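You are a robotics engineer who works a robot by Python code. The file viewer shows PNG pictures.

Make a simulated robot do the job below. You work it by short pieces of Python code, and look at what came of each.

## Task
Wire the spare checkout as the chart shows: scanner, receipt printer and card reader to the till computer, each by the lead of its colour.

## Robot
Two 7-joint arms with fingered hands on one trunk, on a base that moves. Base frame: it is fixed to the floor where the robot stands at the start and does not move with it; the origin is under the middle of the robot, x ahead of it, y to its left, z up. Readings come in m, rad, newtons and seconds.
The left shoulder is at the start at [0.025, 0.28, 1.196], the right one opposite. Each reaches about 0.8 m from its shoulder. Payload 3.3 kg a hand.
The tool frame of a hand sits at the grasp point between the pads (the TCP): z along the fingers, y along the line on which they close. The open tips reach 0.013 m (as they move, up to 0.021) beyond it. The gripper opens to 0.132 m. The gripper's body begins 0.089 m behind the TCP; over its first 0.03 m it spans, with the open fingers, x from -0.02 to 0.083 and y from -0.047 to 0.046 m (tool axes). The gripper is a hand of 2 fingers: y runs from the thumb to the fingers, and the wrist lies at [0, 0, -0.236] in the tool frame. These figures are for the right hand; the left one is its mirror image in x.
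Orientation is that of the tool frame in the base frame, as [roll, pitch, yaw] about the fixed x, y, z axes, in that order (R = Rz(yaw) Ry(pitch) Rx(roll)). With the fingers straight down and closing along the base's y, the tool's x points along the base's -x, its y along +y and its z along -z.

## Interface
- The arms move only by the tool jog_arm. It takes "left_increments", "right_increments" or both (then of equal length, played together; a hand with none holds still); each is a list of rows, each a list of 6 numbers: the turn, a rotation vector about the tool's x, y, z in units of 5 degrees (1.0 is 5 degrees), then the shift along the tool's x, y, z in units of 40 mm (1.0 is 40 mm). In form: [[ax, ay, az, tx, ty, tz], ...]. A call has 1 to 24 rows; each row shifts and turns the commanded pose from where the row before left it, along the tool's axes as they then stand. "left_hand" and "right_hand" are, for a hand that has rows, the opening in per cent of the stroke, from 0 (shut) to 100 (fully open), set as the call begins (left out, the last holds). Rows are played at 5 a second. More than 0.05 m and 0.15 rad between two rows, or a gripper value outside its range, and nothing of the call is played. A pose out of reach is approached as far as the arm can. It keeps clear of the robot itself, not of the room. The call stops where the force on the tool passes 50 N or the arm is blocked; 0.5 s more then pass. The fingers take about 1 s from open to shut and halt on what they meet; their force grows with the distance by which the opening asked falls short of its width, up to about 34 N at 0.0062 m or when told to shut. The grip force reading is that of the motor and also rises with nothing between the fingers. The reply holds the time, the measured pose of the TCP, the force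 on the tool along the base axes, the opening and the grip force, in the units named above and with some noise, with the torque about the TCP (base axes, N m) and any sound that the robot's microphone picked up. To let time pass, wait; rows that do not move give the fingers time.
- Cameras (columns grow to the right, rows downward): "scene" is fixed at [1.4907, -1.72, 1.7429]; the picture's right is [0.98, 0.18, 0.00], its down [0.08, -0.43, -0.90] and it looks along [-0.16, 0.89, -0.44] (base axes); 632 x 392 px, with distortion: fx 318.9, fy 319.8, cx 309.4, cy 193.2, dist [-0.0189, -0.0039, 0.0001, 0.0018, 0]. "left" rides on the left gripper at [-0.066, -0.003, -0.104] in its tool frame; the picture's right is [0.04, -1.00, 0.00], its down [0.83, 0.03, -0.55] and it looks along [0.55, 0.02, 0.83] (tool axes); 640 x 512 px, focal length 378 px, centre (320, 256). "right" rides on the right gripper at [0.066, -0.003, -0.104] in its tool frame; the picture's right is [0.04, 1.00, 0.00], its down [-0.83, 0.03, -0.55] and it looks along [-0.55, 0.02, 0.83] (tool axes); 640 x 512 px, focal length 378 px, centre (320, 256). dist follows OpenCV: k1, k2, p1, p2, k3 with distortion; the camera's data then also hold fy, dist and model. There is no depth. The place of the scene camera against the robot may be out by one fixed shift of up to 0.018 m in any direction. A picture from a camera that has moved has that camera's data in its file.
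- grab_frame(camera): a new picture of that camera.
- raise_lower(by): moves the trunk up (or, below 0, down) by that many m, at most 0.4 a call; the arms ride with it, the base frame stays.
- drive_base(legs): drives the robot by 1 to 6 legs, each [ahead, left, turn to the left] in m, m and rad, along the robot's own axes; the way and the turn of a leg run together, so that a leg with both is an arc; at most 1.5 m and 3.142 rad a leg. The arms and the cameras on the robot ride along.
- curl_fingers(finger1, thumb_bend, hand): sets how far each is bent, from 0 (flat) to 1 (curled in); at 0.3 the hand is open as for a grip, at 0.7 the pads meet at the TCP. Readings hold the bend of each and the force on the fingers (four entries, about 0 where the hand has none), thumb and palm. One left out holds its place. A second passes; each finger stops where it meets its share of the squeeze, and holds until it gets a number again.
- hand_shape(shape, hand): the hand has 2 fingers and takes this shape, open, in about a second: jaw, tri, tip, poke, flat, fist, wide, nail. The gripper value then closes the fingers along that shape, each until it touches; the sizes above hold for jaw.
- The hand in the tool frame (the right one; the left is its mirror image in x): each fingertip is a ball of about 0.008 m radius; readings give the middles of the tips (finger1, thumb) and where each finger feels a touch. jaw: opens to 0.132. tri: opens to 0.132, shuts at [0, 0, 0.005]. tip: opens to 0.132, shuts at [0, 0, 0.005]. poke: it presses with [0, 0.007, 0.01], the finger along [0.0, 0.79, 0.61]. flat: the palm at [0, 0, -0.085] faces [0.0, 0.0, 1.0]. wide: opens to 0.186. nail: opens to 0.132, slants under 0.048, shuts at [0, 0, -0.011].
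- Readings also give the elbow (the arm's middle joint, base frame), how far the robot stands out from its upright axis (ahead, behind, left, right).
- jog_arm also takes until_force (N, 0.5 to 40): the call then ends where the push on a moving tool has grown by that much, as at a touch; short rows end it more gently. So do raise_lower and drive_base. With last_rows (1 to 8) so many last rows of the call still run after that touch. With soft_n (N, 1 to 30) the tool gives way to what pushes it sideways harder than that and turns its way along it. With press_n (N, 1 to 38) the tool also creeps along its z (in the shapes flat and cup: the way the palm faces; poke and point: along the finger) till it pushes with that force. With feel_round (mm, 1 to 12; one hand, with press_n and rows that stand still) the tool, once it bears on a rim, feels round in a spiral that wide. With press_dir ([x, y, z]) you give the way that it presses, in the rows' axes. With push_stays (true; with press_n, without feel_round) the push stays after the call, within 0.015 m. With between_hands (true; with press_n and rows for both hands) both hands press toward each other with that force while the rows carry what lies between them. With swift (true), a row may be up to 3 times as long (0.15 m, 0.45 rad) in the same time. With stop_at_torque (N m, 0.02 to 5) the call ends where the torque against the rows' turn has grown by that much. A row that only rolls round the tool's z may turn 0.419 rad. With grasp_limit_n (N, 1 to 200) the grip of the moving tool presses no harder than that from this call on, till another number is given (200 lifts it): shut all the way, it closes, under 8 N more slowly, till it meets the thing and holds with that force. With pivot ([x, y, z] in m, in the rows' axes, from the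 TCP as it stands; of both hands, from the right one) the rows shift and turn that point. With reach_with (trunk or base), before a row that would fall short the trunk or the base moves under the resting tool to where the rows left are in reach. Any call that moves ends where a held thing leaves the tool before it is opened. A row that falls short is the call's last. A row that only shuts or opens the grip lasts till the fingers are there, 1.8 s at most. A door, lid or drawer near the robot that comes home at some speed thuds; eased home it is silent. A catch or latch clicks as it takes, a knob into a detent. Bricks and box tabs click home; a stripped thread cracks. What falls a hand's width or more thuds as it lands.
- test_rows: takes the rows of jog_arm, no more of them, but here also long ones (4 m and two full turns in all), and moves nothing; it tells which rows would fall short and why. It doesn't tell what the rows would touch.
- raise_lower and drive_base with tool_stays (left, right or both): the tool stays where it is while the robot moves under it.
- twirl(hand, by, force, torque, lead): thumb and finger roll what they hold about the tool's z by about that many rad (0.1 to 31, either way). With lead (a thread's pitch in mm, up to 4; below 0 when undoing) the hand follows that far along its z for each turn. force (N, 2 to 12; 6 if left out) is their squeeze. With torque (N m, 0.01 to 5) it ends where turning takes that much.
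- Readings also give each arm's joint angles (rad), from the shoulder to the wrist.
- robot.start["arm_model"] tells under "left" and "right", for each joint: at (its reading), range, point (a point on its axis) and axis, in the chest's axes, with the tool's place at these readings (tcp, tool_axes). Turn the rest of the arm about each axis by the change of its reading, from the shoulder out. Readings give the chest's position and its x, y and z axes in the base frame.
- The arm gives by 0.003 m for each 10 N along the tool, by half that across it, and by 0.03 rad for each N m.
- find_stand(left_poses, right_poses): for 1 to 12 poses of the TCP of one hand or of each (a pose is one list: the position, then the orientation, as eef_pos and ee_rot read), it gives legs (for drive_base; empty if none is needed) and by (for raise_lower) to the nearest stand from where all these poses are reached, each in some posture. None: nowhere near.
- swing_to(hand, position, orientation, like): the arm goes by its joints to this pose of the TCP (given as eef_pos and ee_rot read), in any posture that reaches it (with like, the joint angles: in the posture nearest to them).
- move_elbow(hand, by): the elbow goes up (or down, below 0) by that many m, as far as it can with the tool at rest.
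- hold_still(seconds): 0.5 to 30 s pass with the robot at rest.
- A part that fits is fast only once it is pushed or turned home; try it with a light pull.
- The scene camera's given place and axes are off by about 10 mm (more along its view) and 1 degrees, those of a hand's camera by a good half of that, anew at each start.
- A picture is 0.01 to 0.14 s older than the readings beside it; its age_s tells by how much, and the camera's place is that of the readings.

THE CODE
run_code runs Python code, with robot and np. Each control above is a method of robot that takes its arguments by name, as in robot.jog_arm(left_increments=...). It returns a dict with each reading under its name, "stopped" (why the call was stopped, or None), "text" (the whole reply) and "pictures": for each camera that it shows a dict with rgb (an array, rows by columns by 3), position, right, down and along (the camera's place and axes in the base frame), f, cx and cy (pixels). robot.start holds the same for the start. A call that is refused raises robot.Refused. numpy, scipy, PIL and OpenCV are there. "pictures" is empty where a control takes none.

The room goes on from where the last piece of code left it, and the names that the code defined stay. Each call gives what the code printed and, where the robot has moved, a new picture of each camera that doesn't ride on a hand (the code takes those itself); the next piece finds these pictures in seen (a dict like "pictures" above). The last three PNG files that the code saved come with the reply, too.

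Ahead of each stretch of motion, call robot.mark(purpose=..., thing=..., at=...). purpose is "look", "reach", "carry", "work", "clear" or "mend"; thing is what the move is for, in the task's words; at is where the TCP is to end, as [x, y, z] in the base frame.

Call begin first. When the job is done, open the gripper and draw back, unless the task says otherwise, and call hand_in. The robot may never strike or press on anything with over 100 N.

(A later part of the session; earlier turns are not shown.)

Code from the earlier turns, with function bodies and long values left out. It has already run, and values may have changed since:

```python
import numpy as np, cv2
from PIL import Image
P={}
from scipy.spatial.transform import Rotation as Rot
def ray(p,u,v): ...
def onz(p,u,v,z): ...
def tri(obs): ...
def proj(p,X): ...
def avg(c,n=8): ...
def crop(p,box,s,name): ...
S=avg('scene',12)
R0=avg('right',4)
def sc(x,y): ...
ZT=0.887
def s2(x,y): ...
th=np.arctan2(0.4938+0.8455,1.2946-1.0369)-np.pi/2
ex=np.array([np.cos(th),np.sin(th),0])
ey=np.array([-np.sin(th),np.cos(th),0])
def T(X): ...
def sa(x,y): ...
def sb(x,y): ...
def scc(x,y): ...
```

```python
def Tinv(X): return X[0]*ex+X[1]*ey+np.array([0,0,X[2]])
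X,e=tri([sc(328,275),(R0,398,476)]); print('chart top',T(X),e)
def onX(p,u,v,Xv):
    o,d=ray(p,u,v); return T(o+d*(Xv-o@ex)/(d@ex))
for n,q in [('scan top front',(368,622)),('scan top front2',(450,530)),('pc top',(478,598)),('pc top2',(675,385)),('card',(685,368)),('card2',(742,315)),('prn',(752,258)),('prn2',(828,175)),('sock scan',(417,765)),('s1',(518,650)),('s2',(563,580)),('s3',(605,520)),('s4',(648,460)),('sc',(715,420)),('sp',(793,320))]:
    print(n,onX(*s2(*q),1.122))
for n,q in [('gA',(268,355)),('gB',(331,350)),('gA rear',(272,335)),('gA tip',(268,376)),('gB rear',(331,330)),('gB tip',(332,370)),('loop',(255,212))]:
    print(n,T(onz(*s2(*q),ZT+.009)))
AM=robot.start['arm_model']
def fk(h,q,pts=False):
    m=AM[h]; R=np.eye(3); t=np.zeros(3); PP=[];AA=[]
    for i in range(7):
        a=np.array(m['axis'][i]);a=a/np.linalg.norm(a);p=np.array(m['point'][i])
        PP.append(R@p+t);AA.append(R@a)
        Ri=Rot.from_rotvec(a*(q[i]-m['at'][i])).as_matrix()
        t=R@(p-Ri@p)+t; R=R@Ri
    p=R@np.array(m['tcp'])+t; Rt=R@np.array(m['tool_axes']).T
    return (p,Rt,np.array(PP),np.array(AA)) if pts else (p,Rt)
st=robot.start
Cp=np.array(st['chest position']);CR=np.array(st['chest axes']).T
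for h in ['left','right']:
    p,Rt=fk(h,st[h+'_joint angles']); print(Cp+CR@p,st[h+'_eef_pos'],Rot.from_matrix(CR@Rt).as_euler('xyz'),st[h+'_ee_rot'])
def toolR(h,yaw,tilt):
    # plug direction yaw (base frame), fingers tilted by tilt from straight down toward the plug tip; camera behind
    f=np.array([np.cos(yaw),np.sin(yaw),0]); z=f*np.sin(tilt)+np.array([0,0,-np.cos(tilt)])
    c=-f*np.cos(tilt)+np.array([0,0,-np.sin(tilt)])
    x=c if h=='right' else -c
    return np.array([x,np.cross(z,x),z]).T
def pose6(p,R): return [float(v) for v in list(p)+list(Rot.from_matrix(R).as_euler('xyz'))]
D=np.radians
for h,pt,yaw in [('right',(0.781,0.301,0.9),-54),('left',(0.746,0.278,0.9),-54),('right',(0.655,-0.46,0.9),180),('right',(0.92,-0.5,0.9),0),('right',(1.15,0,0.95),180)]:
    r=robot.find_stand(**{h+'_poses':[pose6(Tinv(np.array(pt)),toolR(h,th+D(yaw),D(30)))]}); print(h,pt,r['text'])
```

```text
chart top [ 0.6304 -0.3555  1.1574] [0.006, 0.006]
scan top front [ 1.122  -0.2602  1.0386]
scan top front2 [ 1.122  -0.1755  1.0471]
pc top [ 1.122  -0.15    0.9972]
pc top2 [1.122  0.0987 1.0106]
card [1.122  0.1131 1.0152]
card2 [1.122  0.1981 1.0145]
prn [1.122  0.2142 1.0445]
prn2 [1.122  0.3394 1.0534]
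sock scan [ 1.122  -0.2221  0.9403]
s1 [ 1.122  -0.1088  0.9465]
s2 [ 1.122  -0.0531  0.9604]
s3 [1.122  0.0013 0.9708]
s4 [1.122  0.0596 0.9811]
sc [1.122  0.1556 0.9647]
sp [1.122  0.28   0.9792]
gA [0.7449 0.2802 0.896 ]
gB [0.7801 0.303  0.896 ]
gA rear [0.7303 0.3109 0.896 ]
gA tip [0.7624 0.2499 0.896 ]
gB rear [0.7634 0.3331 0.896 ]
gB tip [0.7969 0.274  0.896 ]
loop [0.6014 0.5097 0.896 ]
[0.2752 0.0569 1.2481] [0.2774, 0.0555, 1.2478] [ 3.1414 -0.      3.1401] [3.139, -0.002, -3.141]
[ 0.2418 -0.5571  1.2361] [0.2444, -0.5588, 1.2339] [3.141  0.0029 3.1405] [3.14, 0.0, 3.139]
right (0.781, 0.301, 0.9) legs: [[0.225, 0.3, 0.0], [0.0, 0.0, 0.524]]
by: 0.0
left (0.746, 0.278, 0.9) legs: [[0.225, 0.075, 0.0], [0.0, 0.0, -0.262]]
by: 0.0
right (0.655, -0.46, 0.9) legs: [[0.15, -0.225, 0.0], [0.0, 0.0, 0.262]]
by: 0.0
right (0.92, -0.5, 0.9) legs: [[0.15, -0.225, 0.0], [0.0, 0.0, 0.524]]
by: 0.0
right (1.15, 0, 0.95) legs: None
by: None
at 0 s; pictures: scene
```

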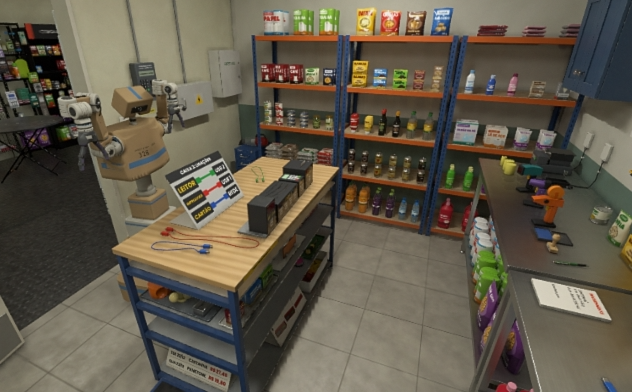

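```python
from scipy.optimize import least_squares
from scipy.spatial.transform import Slerp
def Rz(a): return Rot.from_euler('z',a).as_matrix()
def ik(h,p,R,seed,w=0.002):
    rg=np.array(AM[h]['range']); lo=rg[:,0]+.03; hi=rg[:,1]-.03
    seed=np.clip(seed,lo+1e-4,hi-1e-4)
    def f(q):
        a,b=fk(h,q); return np.r_[a-p,0.2*Rot.from_matrix(b@R.T).as_rotvec(),w*(q-seed)]
    s=least_squares(f,seed,bounds=(lo,hi)); return s.x,np.linalg.norm(s.fun[:6])
def chestT(X,Y,hd,z=1.195):
    return np.array([X,Y,z])+Rz(hd)@np.array([0.0077,-0.003,0]),Rz(hd)
def sols(h,stand,pT,RT,n=12,z=1.195):
    c,Rc=chestT(*stand,z); rg=np.array(AM[h]['range']); out=[]; rs=np.random.RandomState(0)
    for i in range(n):
        q,e=ik(h,Rc.T@(np.array(pT)-c),Rc.T@RT,rs.uniform(rg[:,0],rg[:,1]) if i else np.array(AM[h]['at']),0.0005)
        if e<1e-3: out.append((q,c+Rc@fk(h,q,True)[2][3]))
    return out
for h,stand,pt in [('left',(0.2,0.22,0),(0.78,0.303,0.9)),('right',(0.2,0.58,0),(0.745,0.28,0.9))]:
    print(h)
    for q,e in sols(h,stand,pt,toolR(h,D(-61),D(35))): print(q.round(2),e.round(3))
print('insert')
for X in [1.55,1.62,1.7]:
  for h,pt in [('left',(1.15,-0.12,0.945)),('right',(1.15,0.12,0.945))]:
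    print(h,X)
    for q,e in sols(h,(X,0,np.pi),pt,toolR(h,np.pi,D(35)),6): print(q.round(2),e.round(3))
print(T(onz(R0,182,182,ZT)),T(onz(R0,520,248,ZT)),T(onz(R0,176,459,ZT)))
```

```text
left
[ 1.56  0.26 -1.79  0.98 -0.78  0.28 -0.22] [0.513 0.548 1.186]
[ 1.3   0.18 -0.97  0.72 -1.21 -0.2  -0.76] [0.51  0.528 1.133]
[ 1.78  0.17 -2.44  1.1  -0.19  0.45  0.3 ] [0.513 0.531 1.235]
[ 1.63 -0.37  2.07  0.72  1.22 -0.21  1.68] [0.506 0.417 1.199]
[ 1.3   0.18 -0.99  0.73 -1.21 -0.19 -0.75] [0.51  0.529 1.134]
[ 1.74 -0.3   2.49  0.85  1.05  0.07  1.42] [0.508 0.431 1.221]
[ 0.96 -0.21  0.43  0.85 -1.04 -1.46 -1.73] [0.476 0.449 1.053]
[ 0.94 -0.26  0.47  0.91 -0.93 -1.52 -1.86] [0.47  0.437 1.048]
[ 1.19  0.09 -0.5   0.63 -1.3  -0.59 -1.02] [0.505 0.513 1.111]
[ 1.28  0.17 -0.91  0.71 -1.23 -0.25 -0.8 ] [0.509 0.526 1.13 ]
[ 1.75 -0.29  2.54  0.86  1.03  0.1   1.4 ] [0.508 0.432 1.224]
right
[ 0.84  0.17 -0.59  1.32 -0.19 -1.92  0.01] [0.457 0.265 1.021]
[ 0.84  0.13 -0.47  1.29 -0.48 -1.93  0.21] [0.458 0.274 1.021]
[ 0.87  0.05 -0.27  1.17 -0.98 -1.98  0.56] [0.466 0.293 1.031]
insert
left 1.55
[ 2.18 -0.05 -2.2   2.23 -1.05 -0.36  2.18] [ 1.279 -0.242  1.349]
[ 1.92  0.09 -1.91  2.21 -1.44 -0.42  2.14] [ 1.247 -0.278  1.288]
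right 1.55
[ 1.92  0.08 -1.91  2.2  -1.44 -0.42  2.14] [1.247 0.278 1.288]
left 1.62
[ 2.02  0.1  -2.12  1.93 -1.09 -0.34  1.79] [ 1.326 -0.285  1.31 ]
[ 1.76  0.21 -1.76  1.88 -1.44 -0.48  1.68] [ 1.308 -0.313  1.244]
[ 1.94  0.15 -2.01  1.92 -1.2  -0.38  1.75] [ 1.318 -0.297  1.289]
right 1.62
[ 1.75  0.2  -1.76  1.88 -1.44 -0.48  1.68] [1.308 0.313 1.244]
[ 1.94  0.14 -2.01  1.91 -1.2  -0.38  1.75] [1.318 0.297 1.29 ]
left 1.7
[ 1.87  0.14 -2.02  1.52 -1.06 -0.29  1.38] [ 1.392 -0.294  1.269]
right 1.7
[ 0.502  -0.6447  0.887 ] [ 0.4945 -0.177   0.887 ] [ 1.1712 -0.637   0.887 ]
at 0 s; pictures: none, as the robot has not moved
```

```python
_M={h:(np.array(AM[h]['axis'])/np.linalg.norm(AM[h]['axis'],axis=1)[:,None],np.array(AM[h]['point']),np.array(AM[h]['at']),np.array(AM[h]['tcp']),Rot.from_matrix(np.array(AM[h]['tool_axes']).T).as_matrix(),np.array(AM[h]['range'])) for h in ['left','right']}
_K={h:[np.array([[0,-a[2],a[1]],[a[2],0,-a[0]],[-a[1],a[0],0]]) for a in _M[h][0]] for h in _M}
I3=np.eye(3)
def fk(h,q,pts=False):
    A,Pn,at,tcp,TA,rg=_M[h]; R=I3;t=np.zeros(3);PP=np.zeros((7,3));AA=np.zeros((7,3))
    for i in range(7):
        PP[i]=R@Pn[i]+t;AA[i]=R@A[i];K=_K[h][i];d=q[i]-at[i]
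        Ri=I3+np.sin(d)*K+(1-np.cos(d))*K@K
        t=R@(Pn[i]-Ri@Pn[i])+t;R=R@Ri
    return (R@tcp+t,R@TA,PP,AA) if pts else (R@tcp+t,R@TA)
def rv(R): return cv2.Rodrigues(R)[0].ravel()
def ik(h,p,R,seed,mg=0.05,it=60):
    rg=_M[h][5];lo=rg[:,0]+mg;hi=rg[:,1]-mg;q=np.clip(np.array(seed,float),lo,hi)
    for k in range(it):
        a,b,PP,AA=fk(h,q,True); e=np.r_[p-a,0.2*rv(R@b.T)]; n=np.linalg.norm(e)
        if n<1e-4: break
        J=np.r_[np.cross(AA,a-PP).T,0.2*AA.T]
        for _ in range(2):
            dq=J.T@np.linalg.solve(J@J.T+(1e-4+.02*n*n)*np.eye(6),e)
            bad=((q<=lo+1e-6)&(dq<0))|((q>=hi-1e-6)&(dq>0))
            if not bad.any(): break
            J=J*(~bad)
        m=np.abs(dq).max(); q=np.clip(q+dq*min(1,.4/(m+1e-9)),lo,hi)
    return q,n
def margin(h,q): rg=_M[h][5]; return np.min(np.minimum(q-rg[:,0],rg[:,1]-q))
def sols(h,stand,pT,RT,n=12,z=1.195,mg=0.05):
    c,Rc=chestT(*stand,z); rg=_M[h][5]; out=[]; rs=np.random.RandomState(0)
    for i in range(n):
        s=rs.uniform(rg[:,0],rg[:,1]); s[0]=rs.uniform(.8,2.4); s[1]=rs.uniform(-.2,1); s[3]=rs.uniform(.6,1.8)
        q,e=ik(h,Rc.T@(np.array(pT)-c),Rc.T@RT,s,mg)
        if e<1e-3: out.append((q,c+Rc@fk(h,q,True)[2][3]))
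    return sorted(out,key=lambda s:-margin(h,s[0]))
def standX(hd,edge=0.5,gap=.025): 
    c,s=abs(np.cos(hd)),abs(np.sin(hd)); return .28*c+.25*s-.07*(c+s-1)+gap
import time;t0=time.time()
for z in [1.195,1.3]:
 for hd in [-15,0,15]:
  for Ysh in [.3,.45,.6]:
    X=0.5-standX(D(hd)); Y=Ysh+.28*np.cos(D(hd))
    s=sols('right',(X,Y,D(hd)),(0.745,0.28,0.9),toolR('right',D(-61),D(35)),14,z)
    s=[a for a in s if a[1][2]>1.1]
    print(z,hd,round(X,2),round(Y,2),len(s),*(s[0] if s else []))
print(time.time()-t0)
```

```text
1.195 -15 0.16 0.57 0
1.195 -15 0.16 0.72 0
1.195 -15 0.16 0.87 0
1.195 0 0.19 0.58 3 [ 1.6953  0.0135 -2.1855  0.9208 -1.395  -0.0925  1.9859] [0.5113 0.3182 1.2171]
1.195 0 0.19 0.73 5 [ 1.6954  0.4422 -2.0878  1.064  -1.298  -0.283   1.7132] [0.4933 0.3467 1.2174]
1.195 0 0.19 0.88 9 [ 1.1273  0.7129 -0.6212  0.7702 -1.0498 -1.1238  0.4333] [0.4387 0.4209 1.1189]
1.195 15 0.16 0.57 3 [ 1.7928  0.3494 -2.2936  1.2476 -1.384  -0.092   2.2022] [0.5416 0.3006 1.2408]
1.195 15 0.16 0.72 7 [ 1.188  -0.1883  1.0756  1.3382  1.2737 -0.2672 -2.7187] [0.5103 0.5556 1.1008]
1.195 15 0.16 0.87 10 [ 1.7719  1.0656 -2.1803  1.0455 -1.0941 -0.2944  1.3264] [0.4712 0.412  1.2136]
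1.3 -15 0.16 0.57 0
1.3 -15 0.16 0.72 0
1.3 -15 0.16 0.87 0
1.3 0 0.19 0.58 8 [ 0.9608  0.1402 -0.7695  0.8129 -0.9382 -1.4813  0.867 ] [0.4706 0.2775 1.1519]
1.3 0 0.19 0.73 11 [ 0.865   0.4592 -0.6497  0.9555 -0.8173 -1.3291  0.5577] [0.4394 0.335  1.1451]
1.3 0 0.19 0.88 11 [ 0.8329  0.5699 -0.4026  0.6992 -0.3342 -1.0846 -0.1944] [0.4237 0.451  1.1525]
1.3 15 0.16 0.57 6 [ 0.7342  0.3551 -0.3677  1.0797 -1.0525 -1.6828  0.8835] [0.4746 0.2697 1.1145]
1.3 15 0.16 0.72 10 [ 0.6102  0.6755 -0.2755  1.1438 -1.0169 -1.4144  0.7026] [0.4485 0.3254 1.1276]
1.3 15 0.16 0.87 11 [ 0.4806  0.8098 -0.0271  0.9436 -0.5108 -1.1562 -0.0254] [0.4215 0.4328 1.1367]
6.170414686203003
at 0 s; pictures: none, as the robot has not moved
```

```python
def show(tag,h,stand,pt,yaw,tilt,z,n=10,k=2):
    s=sols(h,stand,pt,toolR(h,D(yaw),D(tilt)),n,z); s=[a for a in s if a[1][2]>1.05]
    print(tag,h,np.round(stand[:2],2),round(np.degrees(stand[2])),z,len(s),*[f'{a[0].round(2)} e{a[1].round(2)} m{margin(h,a[0]):.2f}' for a in s[:k]])
for z in [1.2,1.3,1.4]:
    show('gB','left',(0.19,0.22,0),(0.78,0.303,0.9),-61,35,z)
    show('gB','left',(0.19,0.35,0),(0.78,0.303,0.9),-61,35,z)
    for X in [1.6,1.72,1.8]:
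        show('ins','right',(X,0,np.pi),(1.15,0.08,0.945),180,35,z)
    for a in [45,60,75]:
        hd=np.pi+D(a); X=1.178+standX(hd)
        show('red','right',(X,-0.44-.28*np.cos(D(a)),hd),(0.66,-0.46,0.9),180,35,z)
        show('blue','right',(X,-0.5-.28*np.cos(D(a)),hd),(0.92,-0.5,0.9),0,35,z)
```

```text
gB left [0.19 0.22] 0 1.2 6 [ 1.61  0.21 -2.02  0.93 -0.6   0.41 -0.08] e[0.51 0.54 1.2 ] m0.55 [ 1.48  0.2  -1.59  0.78 -0.93  0.24 -0.42] e[0.5  0.53 1.17] m0.54
gB left [0.19 0.35] 0 1.2 6 [ 1.5  -0.32 -2.15  0.29 -0.61  0.63  0.02] e[0.48 0.52 1.17] m0.08 [ 1.5  -0.33 -2.15  0.27 -0.62  0.63  0.01] e[0.48 0.51 1.17] m0.07
ins right [1.6 0. ] 180 1.2 1 [ 1.85  0.02 -1.88  1.87 -1.36 -0.41  1.85] e[1.29 0.26 1.27] m0.10
ins right [1.72 0.  ] 180 1.2 4 [ 0.94 -0.16 -0.35  1.21 -1.23 -1.6   0.04] e[1.45 0.23 1.06] m0.24 [ 1.54  0.05 -1.48  1.17 -1.33 -0.6   1.02] e[1.4  0.27 1.19] m0.13
ins right [1.8 0. ] 180 1.2 5 [ 1.37 -0.14 -0.88  0.52 -0.9  -0.94  0.  ] e[1.49 0.22 1.16] m0.26 [ 1.16 -0.15 -0.55  0.76 -0.56 -1.26 -0.49] e[1.5  0.22 1.11] m0.25
red right [ 1.55 -0.64] 225 1.2 9 [ 0.89  0.66  0.45  0.67 -0.   -1.11 -1.56] e[ 1.07 -0.46  1.08] m0.64 [ 0.89  0.78  0.24  0.59 -0.4  -1.03 -1.08] e[ 1.06 -0.43  1.1 ] m0.56
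blue right [ 1.55 -0.7 ] 225 1.2 0
red right [ 1.53 -0.58] 240 1.2 7 [ 1.49  1.49 -1.73  1.06 -0.86 -0.24  0.59] e[ 1.   -0.36  1.19] m0.61 [ 1.32  1.5  -1.53  1.05 -0.87 -0.26  0.57] e[ 1.   -0.36  1.19] m0.60
blue right [ 1.53 -0.64] 240 1.2 5 [-0.98  2.15 -0.49  1.1  -0.18  1.39 -1.75] e[ 0.99 -0.51  1.26] m0.18 [ 2.08  1.03  2.49  1.    0.71  1.4  -1.06] e[ 0.99 -0.5   1.25] m0.08
red right [ 1.5  -0.51] 255 1.2 6 [ 1.04  1.91 -1.54  1.48 -0.75 -0.28  0.92] e[ 0.96 -0.33  1.24] m0.66 [ 0.92  1.91 -1.49  1.49 -0.71 -0.26  0.96] e[ 0.96 -0.34  1.25] m0.66
blue right [ 1.5  -0.57] 255 1.2 5 [-0.18  1.96 -0.97  1.4  -0.8   1.12 -2.12] e[ 0.95 -0.48  1.29] m0.60 [ 2.3   1.04  1.92  1.36  0.96  1.09 -1.04] e[ 0.94 -0.55  1.28] m0.50
gB left [0.19 0.22] 0 1.3 7 [ 1.33  0.06 -1.95  0.53 -0.57  0.46 -0.31] e[0.5  0.49 1.22] m0.46 [ 1.37  0.08 -2.11  0.61 -0.43  0.48 -0.14] e[0.5  0.5  1.23] m0.45
gB left [0.19 0.35] 0 1.3 0
ins right [1.6 0. ] 180 1.3 4 [ 0.46 -0.05 -0.55  1.73 -1.14 -1.7   0.1 ] e[1.42 0.25 1.05] m0.31 [ 0.46 -0.05 -0.53  1.72 -1.18 -1.7   0.12] e[1.42 0.25 1.05] m0.29
ins right [1.72 0.  ] 180 1.3 5 [ 1.06  0.06 -1.06  1.1  -1.   -1.07  0.37] e[1.43 0.27 1.17] m0.46 [ 0.87  0.02 -0.8   1.18 -0.75 -1.27 -0.07] e[1.46 0.27 1.13] m0.43
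ins right [1.8 0. ] 180 1.3 5 [ 1.12 -0.18 -0.78  0.47 -0.39 -0.92 -0.48] e[1.51 0.21 1.2 ] m0.22 [ 1.27 -0.27 -1.03  0.17 -0.56 -0.66 -0.21] e[1.51 0.18 1.23] m0.13
red right [ 1.55 -0.64] 225 1.3 0
blue right [ 1.55 -0.7 ] 225 1.3 0
red right [ 1.53 -0.58] 240 1.3 9 [ 0.42  0.59  0.93  0.94  0.03 -1.04 -1.62] e[ 1.07 -0.46  1.1 ] m0.90 [ 0.24  0.78  0.69  0.88 -0.44 -0.94 -0.89] e[ 1.05 -0.41  1.12] m0.85
blue right [ 1.53 -0.64] 240 1.3 3 [ 0.63  0.98  1.07  0.09 -0.94 -1.96  2.38] e[ 1.01 -0.48  1.2 ] m0.05 [ 0.63  0.98  1.07  0.09 -0.94 -1.96  2.39] e[ 1.01 -0.48  1.2 ] m0.05
red right [ 1.5  -0.51] 255 1.3 9 [ 0.63  1.68 -1.62  1.31 -0.34 -0.24  1.1 ] e[ 0.94 -0.38  1.3 ] m0.88 [-0.19  0.63  1.16  1.27 -0.62 -1.08 -0.69] e[ 1.04 -0.39  1.08] m0.84
blue right [ 1.5  -0.57] 255 1.3 6 [ 1.29  1.49 -2.26  0.97 -1.22  0.93 -2.48] e[ 0.93 -0.49  1.27] m0.25 [ 0.98  1.48 -1.9   0.92 -1.31  0.9  -2.55] e[ 0.94 -0.49  1.26] m0.16
gB left [0.19 0.22] 0 1.4 0
gB left [0.19 0.35] 0 1.4 0
ins right [1.6 0. ] 180 1.4 5 [ 0.7   0.22 -1.26  1.51 -0.6  -1.28  0.27] e[1.38 0.32 1.19] m0.62 [ 0.79  0.21 -1.34  1.49 -0.75 -1.24  0.49] e[1.36 0.32 1.2 ] m0.61
ins right [1.72 0.  ] 180 1.4 5 [ 0.97  0.01 -1.33  0.84 -0.55 -0.85  0.17] e[1.45 0.26 1.24] m0.41 [ 1.06 -0.01 -1.52  0.81 -0.63 -0.74  0.4 ] e[1.44 0.25 1.26] m0.39
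ins right [1.8 0. ] 180 1.4 0
red right [ 1.55 -0.64] 225 1.4 0
blue right [ 1.55 -0.7 ] 225 1.4 0
red right [ 1.53 -0.58] 240 1.4 0
blue right [ 1.53 -0.64] 240 1.4 0
red right [ 1.5  -0.51] 255 1.4 8 [ 0.01  0.54  1.13  0.91 -0.15 -0.8  -1.24] e[ 1.05 -0.43  1.16] m0.88 [ 0.35  1.34 -1.54  0.91 -0.16 -0.17  1.17] e[ 0.95 -0.42  1.31] m0.88
blue right [ 1.5  -0.57] 255 1.4 8 [ 0.56  1.11 -1.92  0.46 -0.87  1.23 -2.35] e[ 0.96 -0.53  1.27] m0.42 [ 0.69  1.25 -2.17  0.77 -0.37  1.15 -1.91] e[ 0.95 -0.51  1.3 ] m0.40
at 0 s; pictures: none, as the robot has not moved
```

```python
LAST=dict(robot.start)
RT0=Rz(th)   # table frame -> base frame
def upd(r):
    LAST.update({k:v for k,v in r.items() if k!='pictures'}); return r
def cur(h): return RT0.T@np.array(LAST[h+'_eef_pos']), RT0.T@Rot.from_euler('xyz',LAST[h+'_ee_rot']).as_matrix()
def basepose():
    x,y,a=LAST['robot x, y, heading']; p=T(np.array([x,y,0])); return p[0],p[1],a-th
def wrap(a): return (a+np.pi)%(2*np.pi)-np.pi
def leg(a,b):
    d=Rz(-a[2])@np.array([b[0]-a[0],b[1]-a[1],0]); w=wrap(b[2]-a[2])
    if abs(w)>1e-4: d=Rz(-w/2)@d*(w/2)/np.sin(w/2)
    return [float(d[0]),float(d[1]),float(w)]
def rep(r,hs=('left','right')):
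    print('t',r.get('t'),'stopped:',r['stopped'],'base',np.round(basepose()[:2],3),round(np.degrees(basepose()[2]),1),'chest z',LAST['chest position'][2],'out',LAST['stands out'])
    for h in hs:
        p,R=cur(h); z=R[:,2]; c=R[:,0]*(-1 if h=='right' else 1); f=z*np.hypot(z[0],z[1])+c*abs(z[2])
        print(' ',h,p,'yaw %.1f tilt %.1f roll %.1f'%(np.degrees(np.arctan2(f[1],f[0])),np.degrees(np.arccos(-z[2])),np.degrees(np.arcsin(R[2,1]))),'F',T(np.array(LAST[h+'_contact_force'])).round(1),'w',LAST[h+'_width'],'g',LAST[h+'_gripper_force'],'q',LAST[h+'_joint angles'],'elb',T(np.array(LAST[h+'_elbow'])).round(2))
    ex_=[l for l in r['text'].split('\n') if l.split(':')[0] not in r and l.strip()]
    if ex_: print('  ',ex_)
def drive(stands,**kw):
    a=basepose(); L=[]
    for b in stands: L.append(leg(a,b)); a=b
    r=upd(robot.drive_base(legs=L,**kw)); rep(r); return r
def path(p0,R0_,wps,step=.035,ang=.11,n=None):
    # poses along the waypoints, evenly spaced in effort, eased at the ends
    Ps=[np.array(p0)]+[np.array(w[0],float) for w in wps]; Rs=[R0_]+[w[1] for w in wps]
    c=[max(np.linalg.norm(Ps[i+1]-Ps[i])/step,np.linalg.norm(rv(Rs[i].T@Rs[i+1]))/ang,1e-3) for i in range(len(wps))]
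    cs=np.r_[0,np.cumsum(c)]; N=n or max(1,int(np.ceil(cs[-1])))
    s=np.linspace(0,cs[-1],N+1)[1:]; sl=Slerp(cs,Rot.from_matrix(np.array(Rs)))
    return [(np.array([np.interp(v,cs,[P_[k] for P_ in Ps]) for k in range(3)]),sl(min(v,cs[-1])).as_matrix()) for v in s]
def torows(p,R,ps):
    rows=[]
    for q,Q in ps:
        rows.append([float(v) for v in np.r_[np.degrees(rv(R.T@Q))/5,R.T@(q-p)/.04]]); p,R=q,Q
    return rows
def plan(step=.035,ang=.11,n=None,**w):
    N=n or max(len(path(*cur(h),w[h],step,ang)) for h in w)
    return {h+'_increments':torows(*cur(h),path(*cur(h),w[h],step,ang,N)) for h in w}
def mark(purpose,thing,pT): robot.mark(purpose=purpose,thing=thing,at=[round(float(v),3) for v in Tinv(np.array(pT,float))])
def jog(rows,**kw):
    r=upd(robot.jog_arm(**rows,**kw)); rep(r,[k.split('_')[0] for k in rows]); return r
def cam(h,n=3):
    p=avg(h,n)
    for k in ['position','right','down','along']: p[k]=RT0.T@p[k]
    p['tcp']=cur(h) if h!='scene' else None
    return p
gB=np.array([0.78,0.303,0.897]); RgB=toolR('left',D(-61),D(35)); pre=gB-RgB[:,2]*0.12
mark('reach','green lead',pre)
r=drive([(0.18,0.26,D(-5))])
rows=plan(left=[(pre,RgB)]); print(len(rows['left_increments']))
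print(robot.test_rows(**rows)['text'])
```

```text
t 2.8 stopped: None base [0.181 0.256] -5.6 chest z 1.1951 out [0.369, 0.306, 0.337, 0.644]
  left [0.4657 0.2859 1.247 ] yaw 174.6 tilt 0.2 roll 0.2 F [ 0.4 -0.  -0.3] w 0.1319 g 0.0 q [2.964, -0.157, -2.143, 1.365, -1.189, 1.477, -1.754] elb [0.3  0.46 1.47]
  right [ 0.3728 -0.3225  1.2358] yaw -5.7 tilt 0.2 roll 0.2 F [-0.3 -0.3  0.3] w 0.1316 g 0.0 q [2.964, 0.194, 1.977, 1.386, 1.0, 1.436, 1.398] elb [ 0.24 -0.11  1.47]
21
every row is in reach
left fingertips at the last pose, as now bent (base frame): [[0.731, 0.191, 0.993], [0.872, 0.236, 0.992]]
at 3 s; pictures: scene
```

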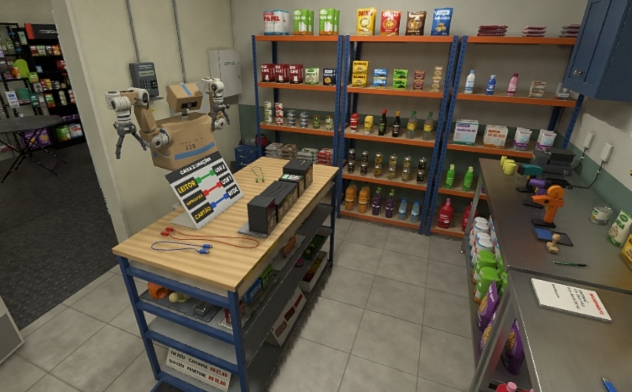

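```python
r=jog(rows,left_hand=26)
L1=cam('left'); print(pre)
crop(L1,(0,0,640,512),2,'a.png')
```

```text
t 8.0 stopped: None base [0.181 0.255] -5.6 chest z 1.1957 out [0.595, 0.306, 0.489, 0.643]
  left [0.744  0.3625 0.9967] yaw -61.4 tilt 35.0 roll 0.1 F [-0.6  0.5 -0.9] w 0.0327 g 0.1 q [1.819, 0.595, -1.744, 1.429, -0.925, 0.244, -0.017] elb [0.5  0.65 1.25]
[0.7466 0.3632 0.9953]
at 8 s; pictures: scene, a.png
```

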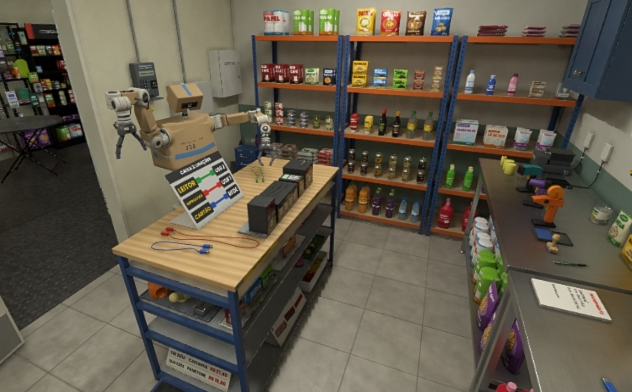

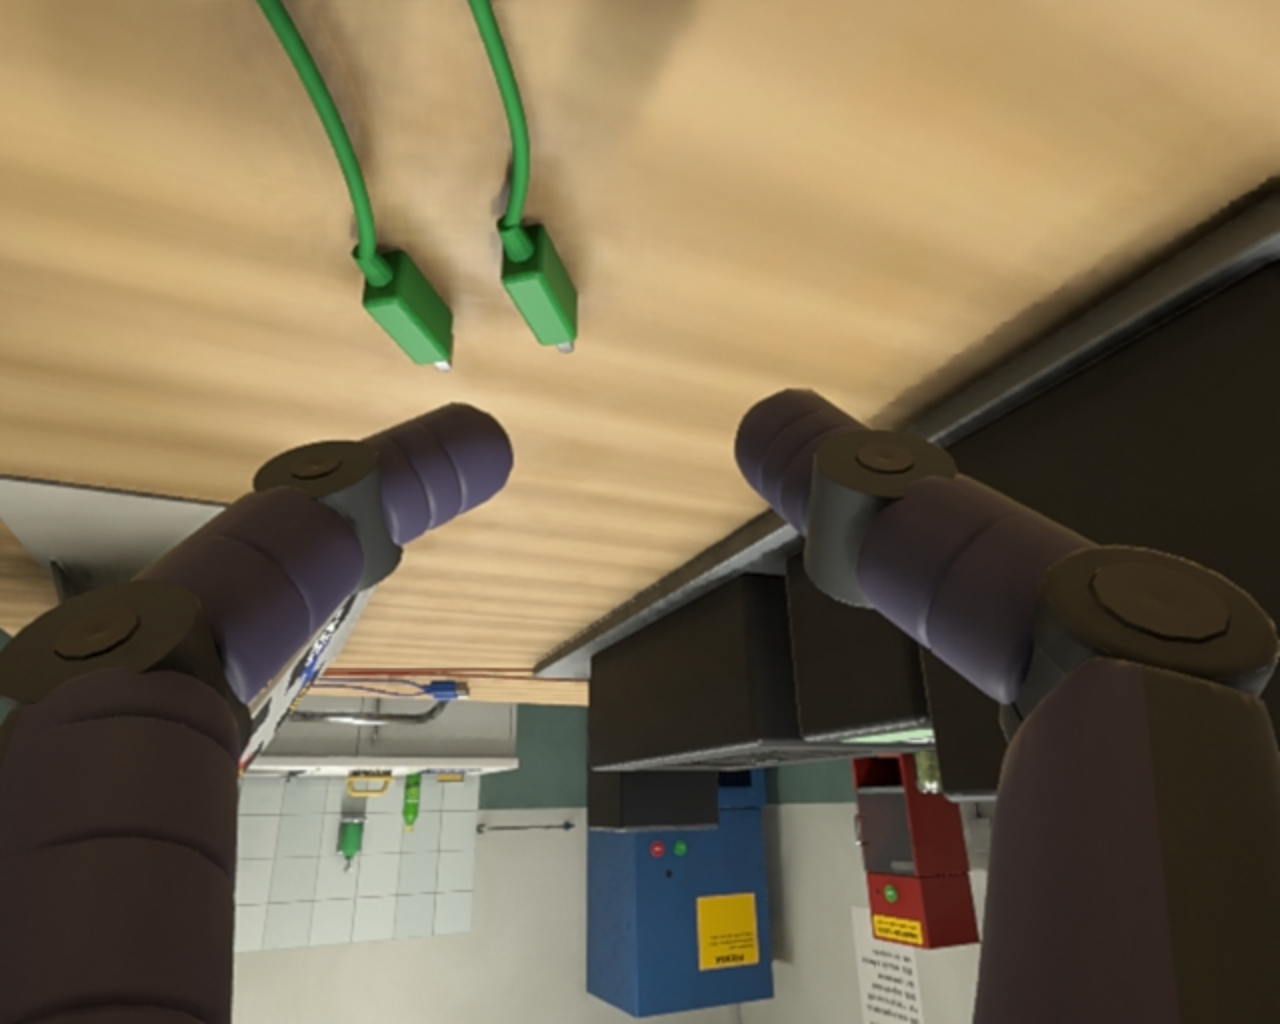

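```python
crop(L1,(160,90,310,200),9,'a.png')
crop(R0,(280,280,345,325),16,'b.png')
crop(S,(195,238,222,258),40,'c.png')
```

```text
at 8 s; pictures: a.png, b.png, c.png
```

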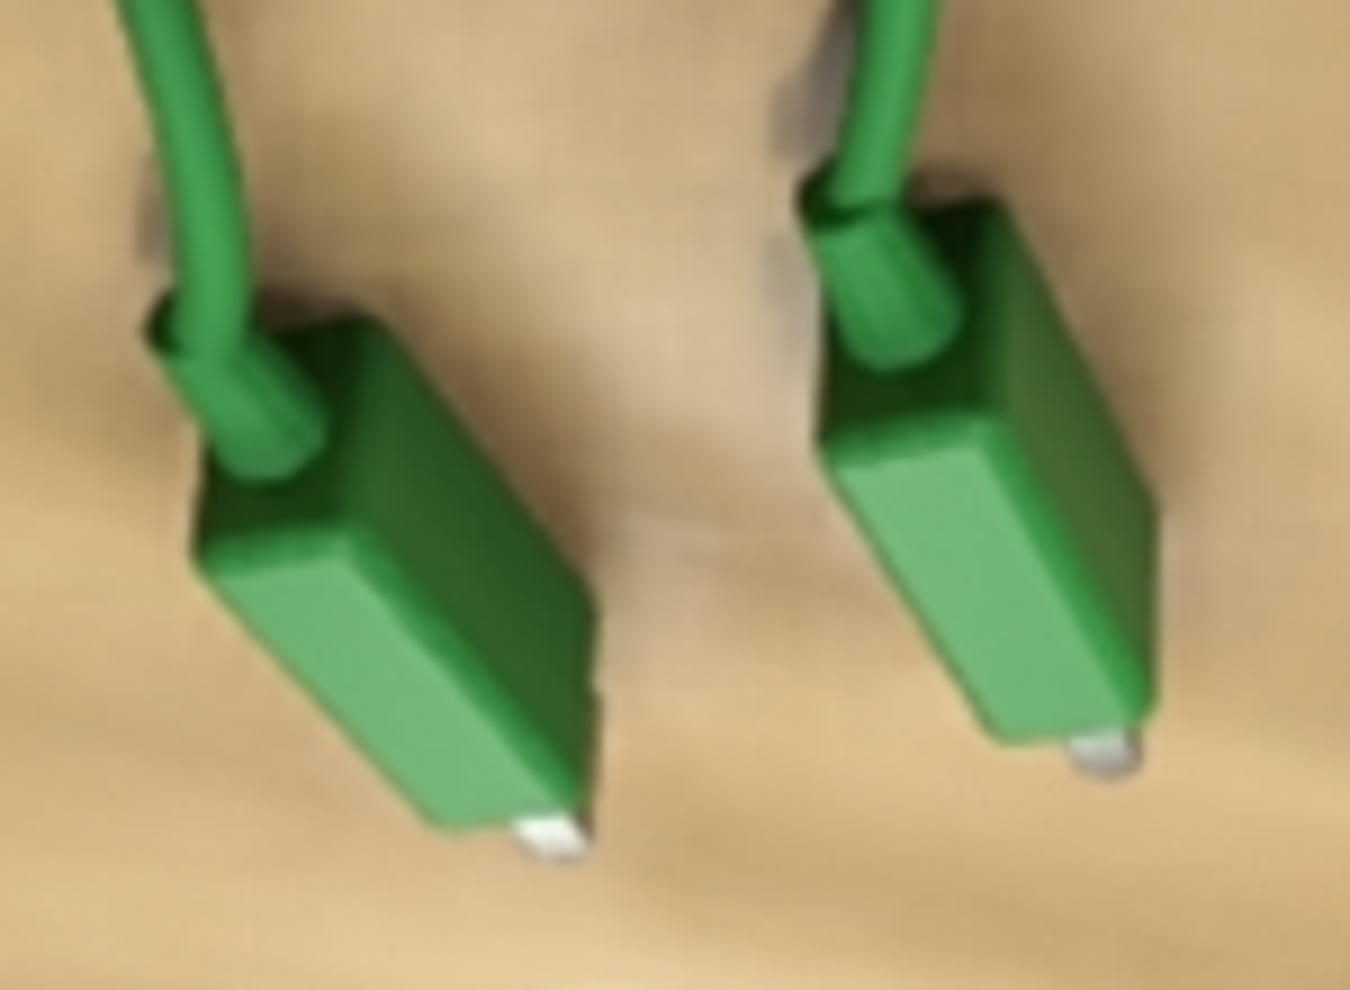

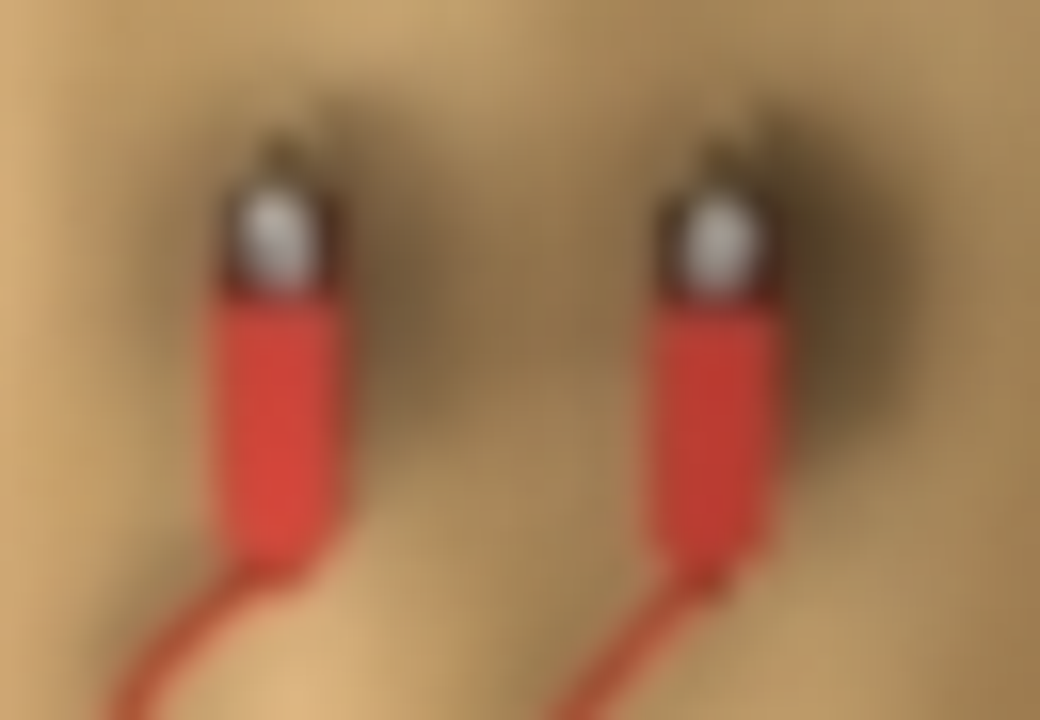

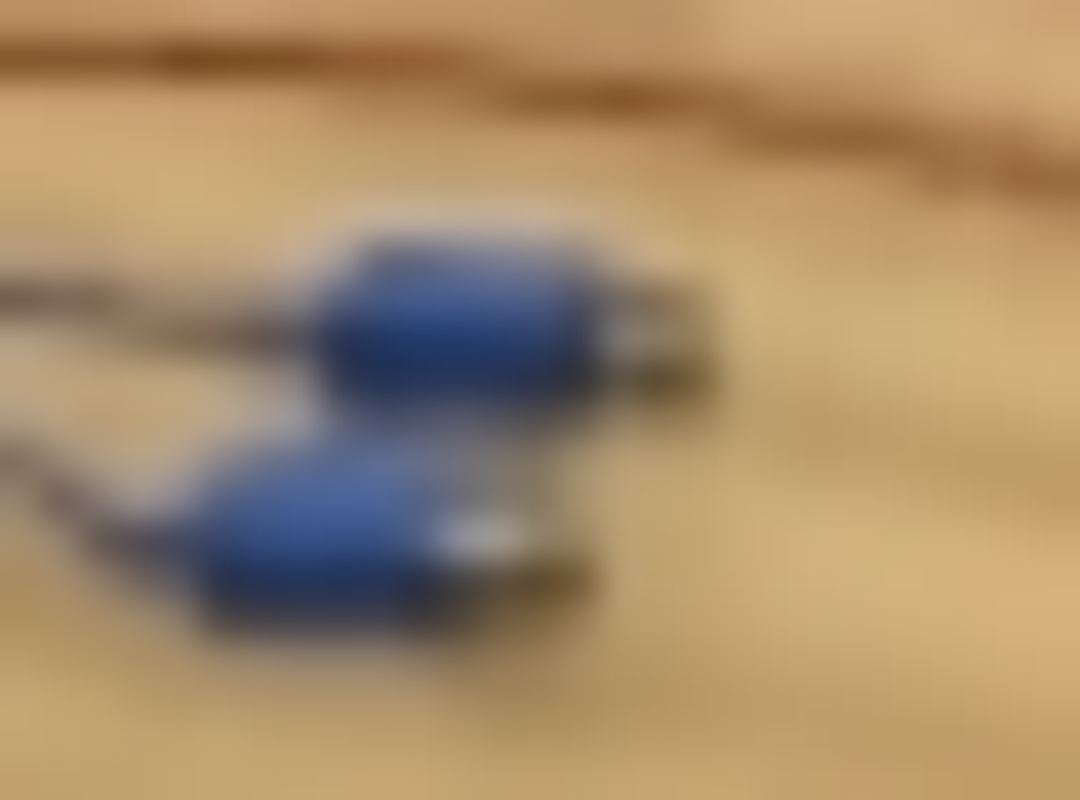

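```python
def c2p(box,s): return lambda x,y:(box[0]+x/s-.5,box[1]+y/s-.5)
f=c2p((160,90),9)
# corner code: (along: -1 rear/+1 front, side: +1 plug's left, up: 0/1)
obsB=[((-1,-1,1),f(815,440)),((-1,1,1),f(1000,415)),((1,1,1),f(1155,718)),((1,-1,1),f(992,748)),((-1,1,0),f(998,195)),((1,1,0),f(1160,510))]
obsA=[((-1,-1,1),f(190,555)),((-1,1,1),f(362,533)),((1,1,1),f(590,810)),((1,-1,1),f(440,838)),((-1,1,0),f(378,312)),((1,1,0),f(600,605))]
def corner(c,x,y,a,z0,Lb,W,H): return np.array([x,y,z0])+Rz(a)@np.array([c[0]*Lb/2,c[1]*W/2,c[2]*H])
def res(v):
    return np.concatenate([proj(L1,corner(c,*v[0:3],ZT,*v[6:]))-u for c,u in obsB]+[proj(L1,corner(c,*v[3:6],ZT,*v[6:]))-u for c,u in obsA])
s=least_squares(res,[.78,.3,-1,.745,.28,-1,.03,.013,.018]); print(s.x,np.degrees(s.x[[2,5]]),np.abs(s.fun).max())
p,R=L1['tcp']; print(LAST['left_fingertips'],[proj(L1,p+R@np.array(t)) for t in LAST['left_fingertips']])
print('cam in tool',R.T@(L1['position']-p),R.T@L1['right'],R.T@L1['down'],R.T@L1['along'])
def overlay(p,pts,box,s,name,circ=[],lines=[]):
    im=np.array(Image.fromarray(p['rgb']).crop(box).resize((int((box[2]-box[0])*s),int((box[3]-box[1])*s)),Image.BICUBIC))
    g=lambda X:tuple(int(round(v)) for v in (proj(p,X)+.5-np.array(box[:2]))*s)
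    for X in pts: cv2.drawMarker(im,g(X),(255,255,0),cv2.MARKER_CROSS,14,1)
    for a,b in lines: cv2.line(im,g(a),g(b),(255,255,0),1,cv2.LINE_AA)
    for X,r_ in circ:
        d=X-p['position'];n=np.linalg.norm(d);d=d/n;a=np.cross(d,[0,0,1.]);a/=np.linalg.norm(a);b=np.cross(d,a)
        cv2.polylines(im,[np.array([g(X+r_*(a*np.cos(t)+b*np.sin(t))) for t in np.linspace(0,6.283,60)])],True,(0,255,255),1,cv2.LINE_AA)
    Image.fromarray(im).save(name)
overlay(L1,[p],(160,170,480,310),4,'a.png',circ=[(p+R@np.array(t),.008) for t in LAST['left_fingertips']])
for h,key in [('left',P['left']),('right',R0)]:
    p=np.array(st[h+'_eef_pos']);R=Rot.from_euler('xyz',st[h+'_ee_rot']).as_matrix()
    overlay(key,[p],(0,160,640,300),2.5,h+'.png',circ=[(p+R@np.array(t),.008) for t in st[h+'_fingertips']])
```

```text
[ 0.7531  0.2828 -0.8904  0.7198  0.2548 -0.8918  0.0335  0.0119  0.0176] [-51.0142 -51.0945] 0.666267674124299
[[-0.0001, 0.0251, 0.0051], [0.0, -0.0264, 0.0053]] [array([244.3576, 242.1711]), array([397.38  , 236.6745])]
cam in tool [-0.0659 -0.0034 -0.1038] [ 0.0424 -0.999   0.0014] [ 0.8314  0.0345 -0.5546] [0.554  0.0248 0.8321]
at 8 s; pictures: a.png, left.png, right.png
```

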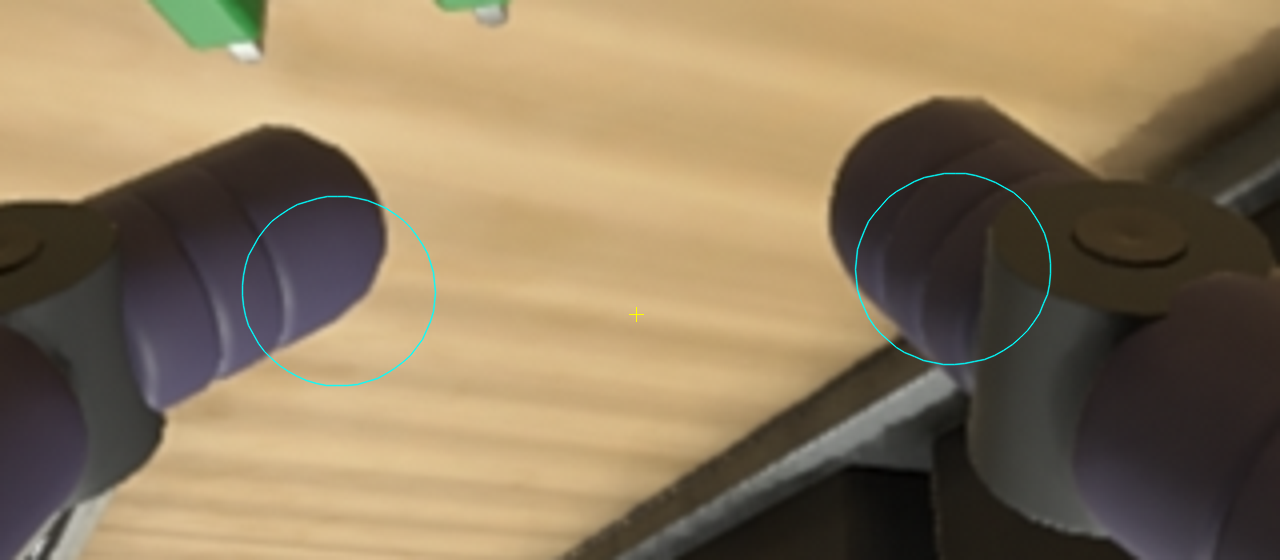

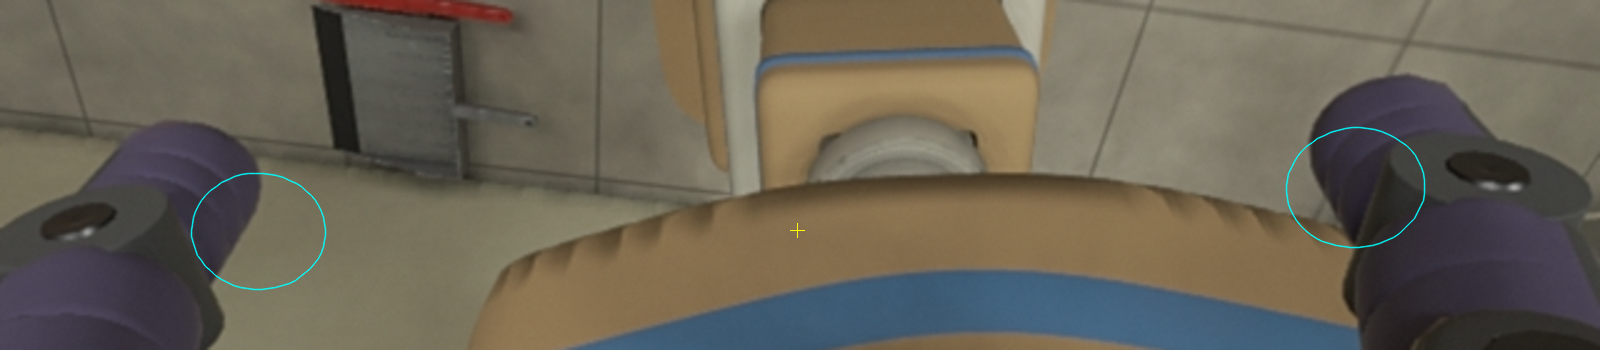

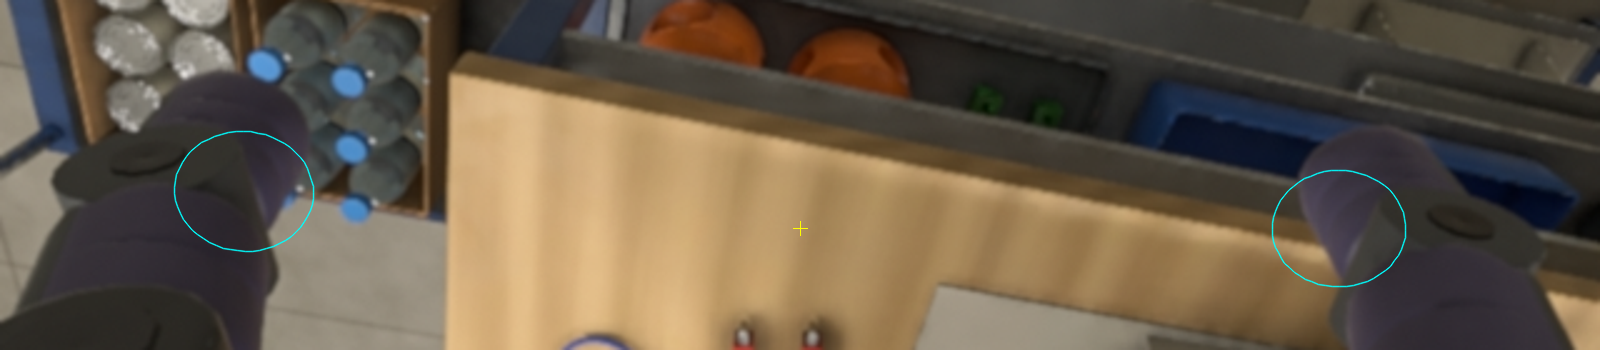

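```python
NOM={}
for h,key in [('left',P['left']),('right',R0)]:
    p=np.array(st[h+'_eef_pos']);R=Rot.from_euler('xyz',st[h+'_ee_rot']).as_matrix()
    NOM[h]=(R.T@(key['position']-p),R.T@np.array([key['right'],key['down'],key['along']]).T); print(h,NOM[h])
crop(P['left'],(30,195,120,275),12,'a.png');crop(P['left'],(510,175,600,255),12,'b.png')
im=Image.new('RGB',(1440,1280))
for i,(pp,b) in enumerate([(P['left'],(30,195,120,275)),(P['left'],(510,175,600,255)),(L1,(180,185,270,265)),(L1,(355,180,445,260))]):
    im.paste(Image.fromarray(pp['rgb']).crop(b).resize((720,640),Image.BICUBIC),((i%2)*720,(i//2)*640))
im.save('a.png')
im=Image.new('RGB',(1440,640))
for i,(pp,b) in enumerate([(R0,(45,175,135,255)),(R0,(505,195,595,275))]):
    im.paste(Image.fromarray(pp['rgb']).crop(b).resize((720,640),Image.BICUBIC),((i%2)*720,(i//2)*640))
im.save('b.png')
```

```text
left (array([-0.0673, -0.0032, -0.1043]), array([[ 0.0428,  0.8325,  0.5523],
       [-0.9991,  0.0367,  0.0221],
       [-0.002 , -0.5527,  0.8334]]))
right (array([ 0.067 , -0.0027, -0.1042]), array([[ 0.0425, -0.8323, -0.5526],
       [ 0.9991,  0.0354,  0.0233],
       [ 0.0002, -0.5531,  0.833 ]]))
at 8 s; pictures: a.png, b.png
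```

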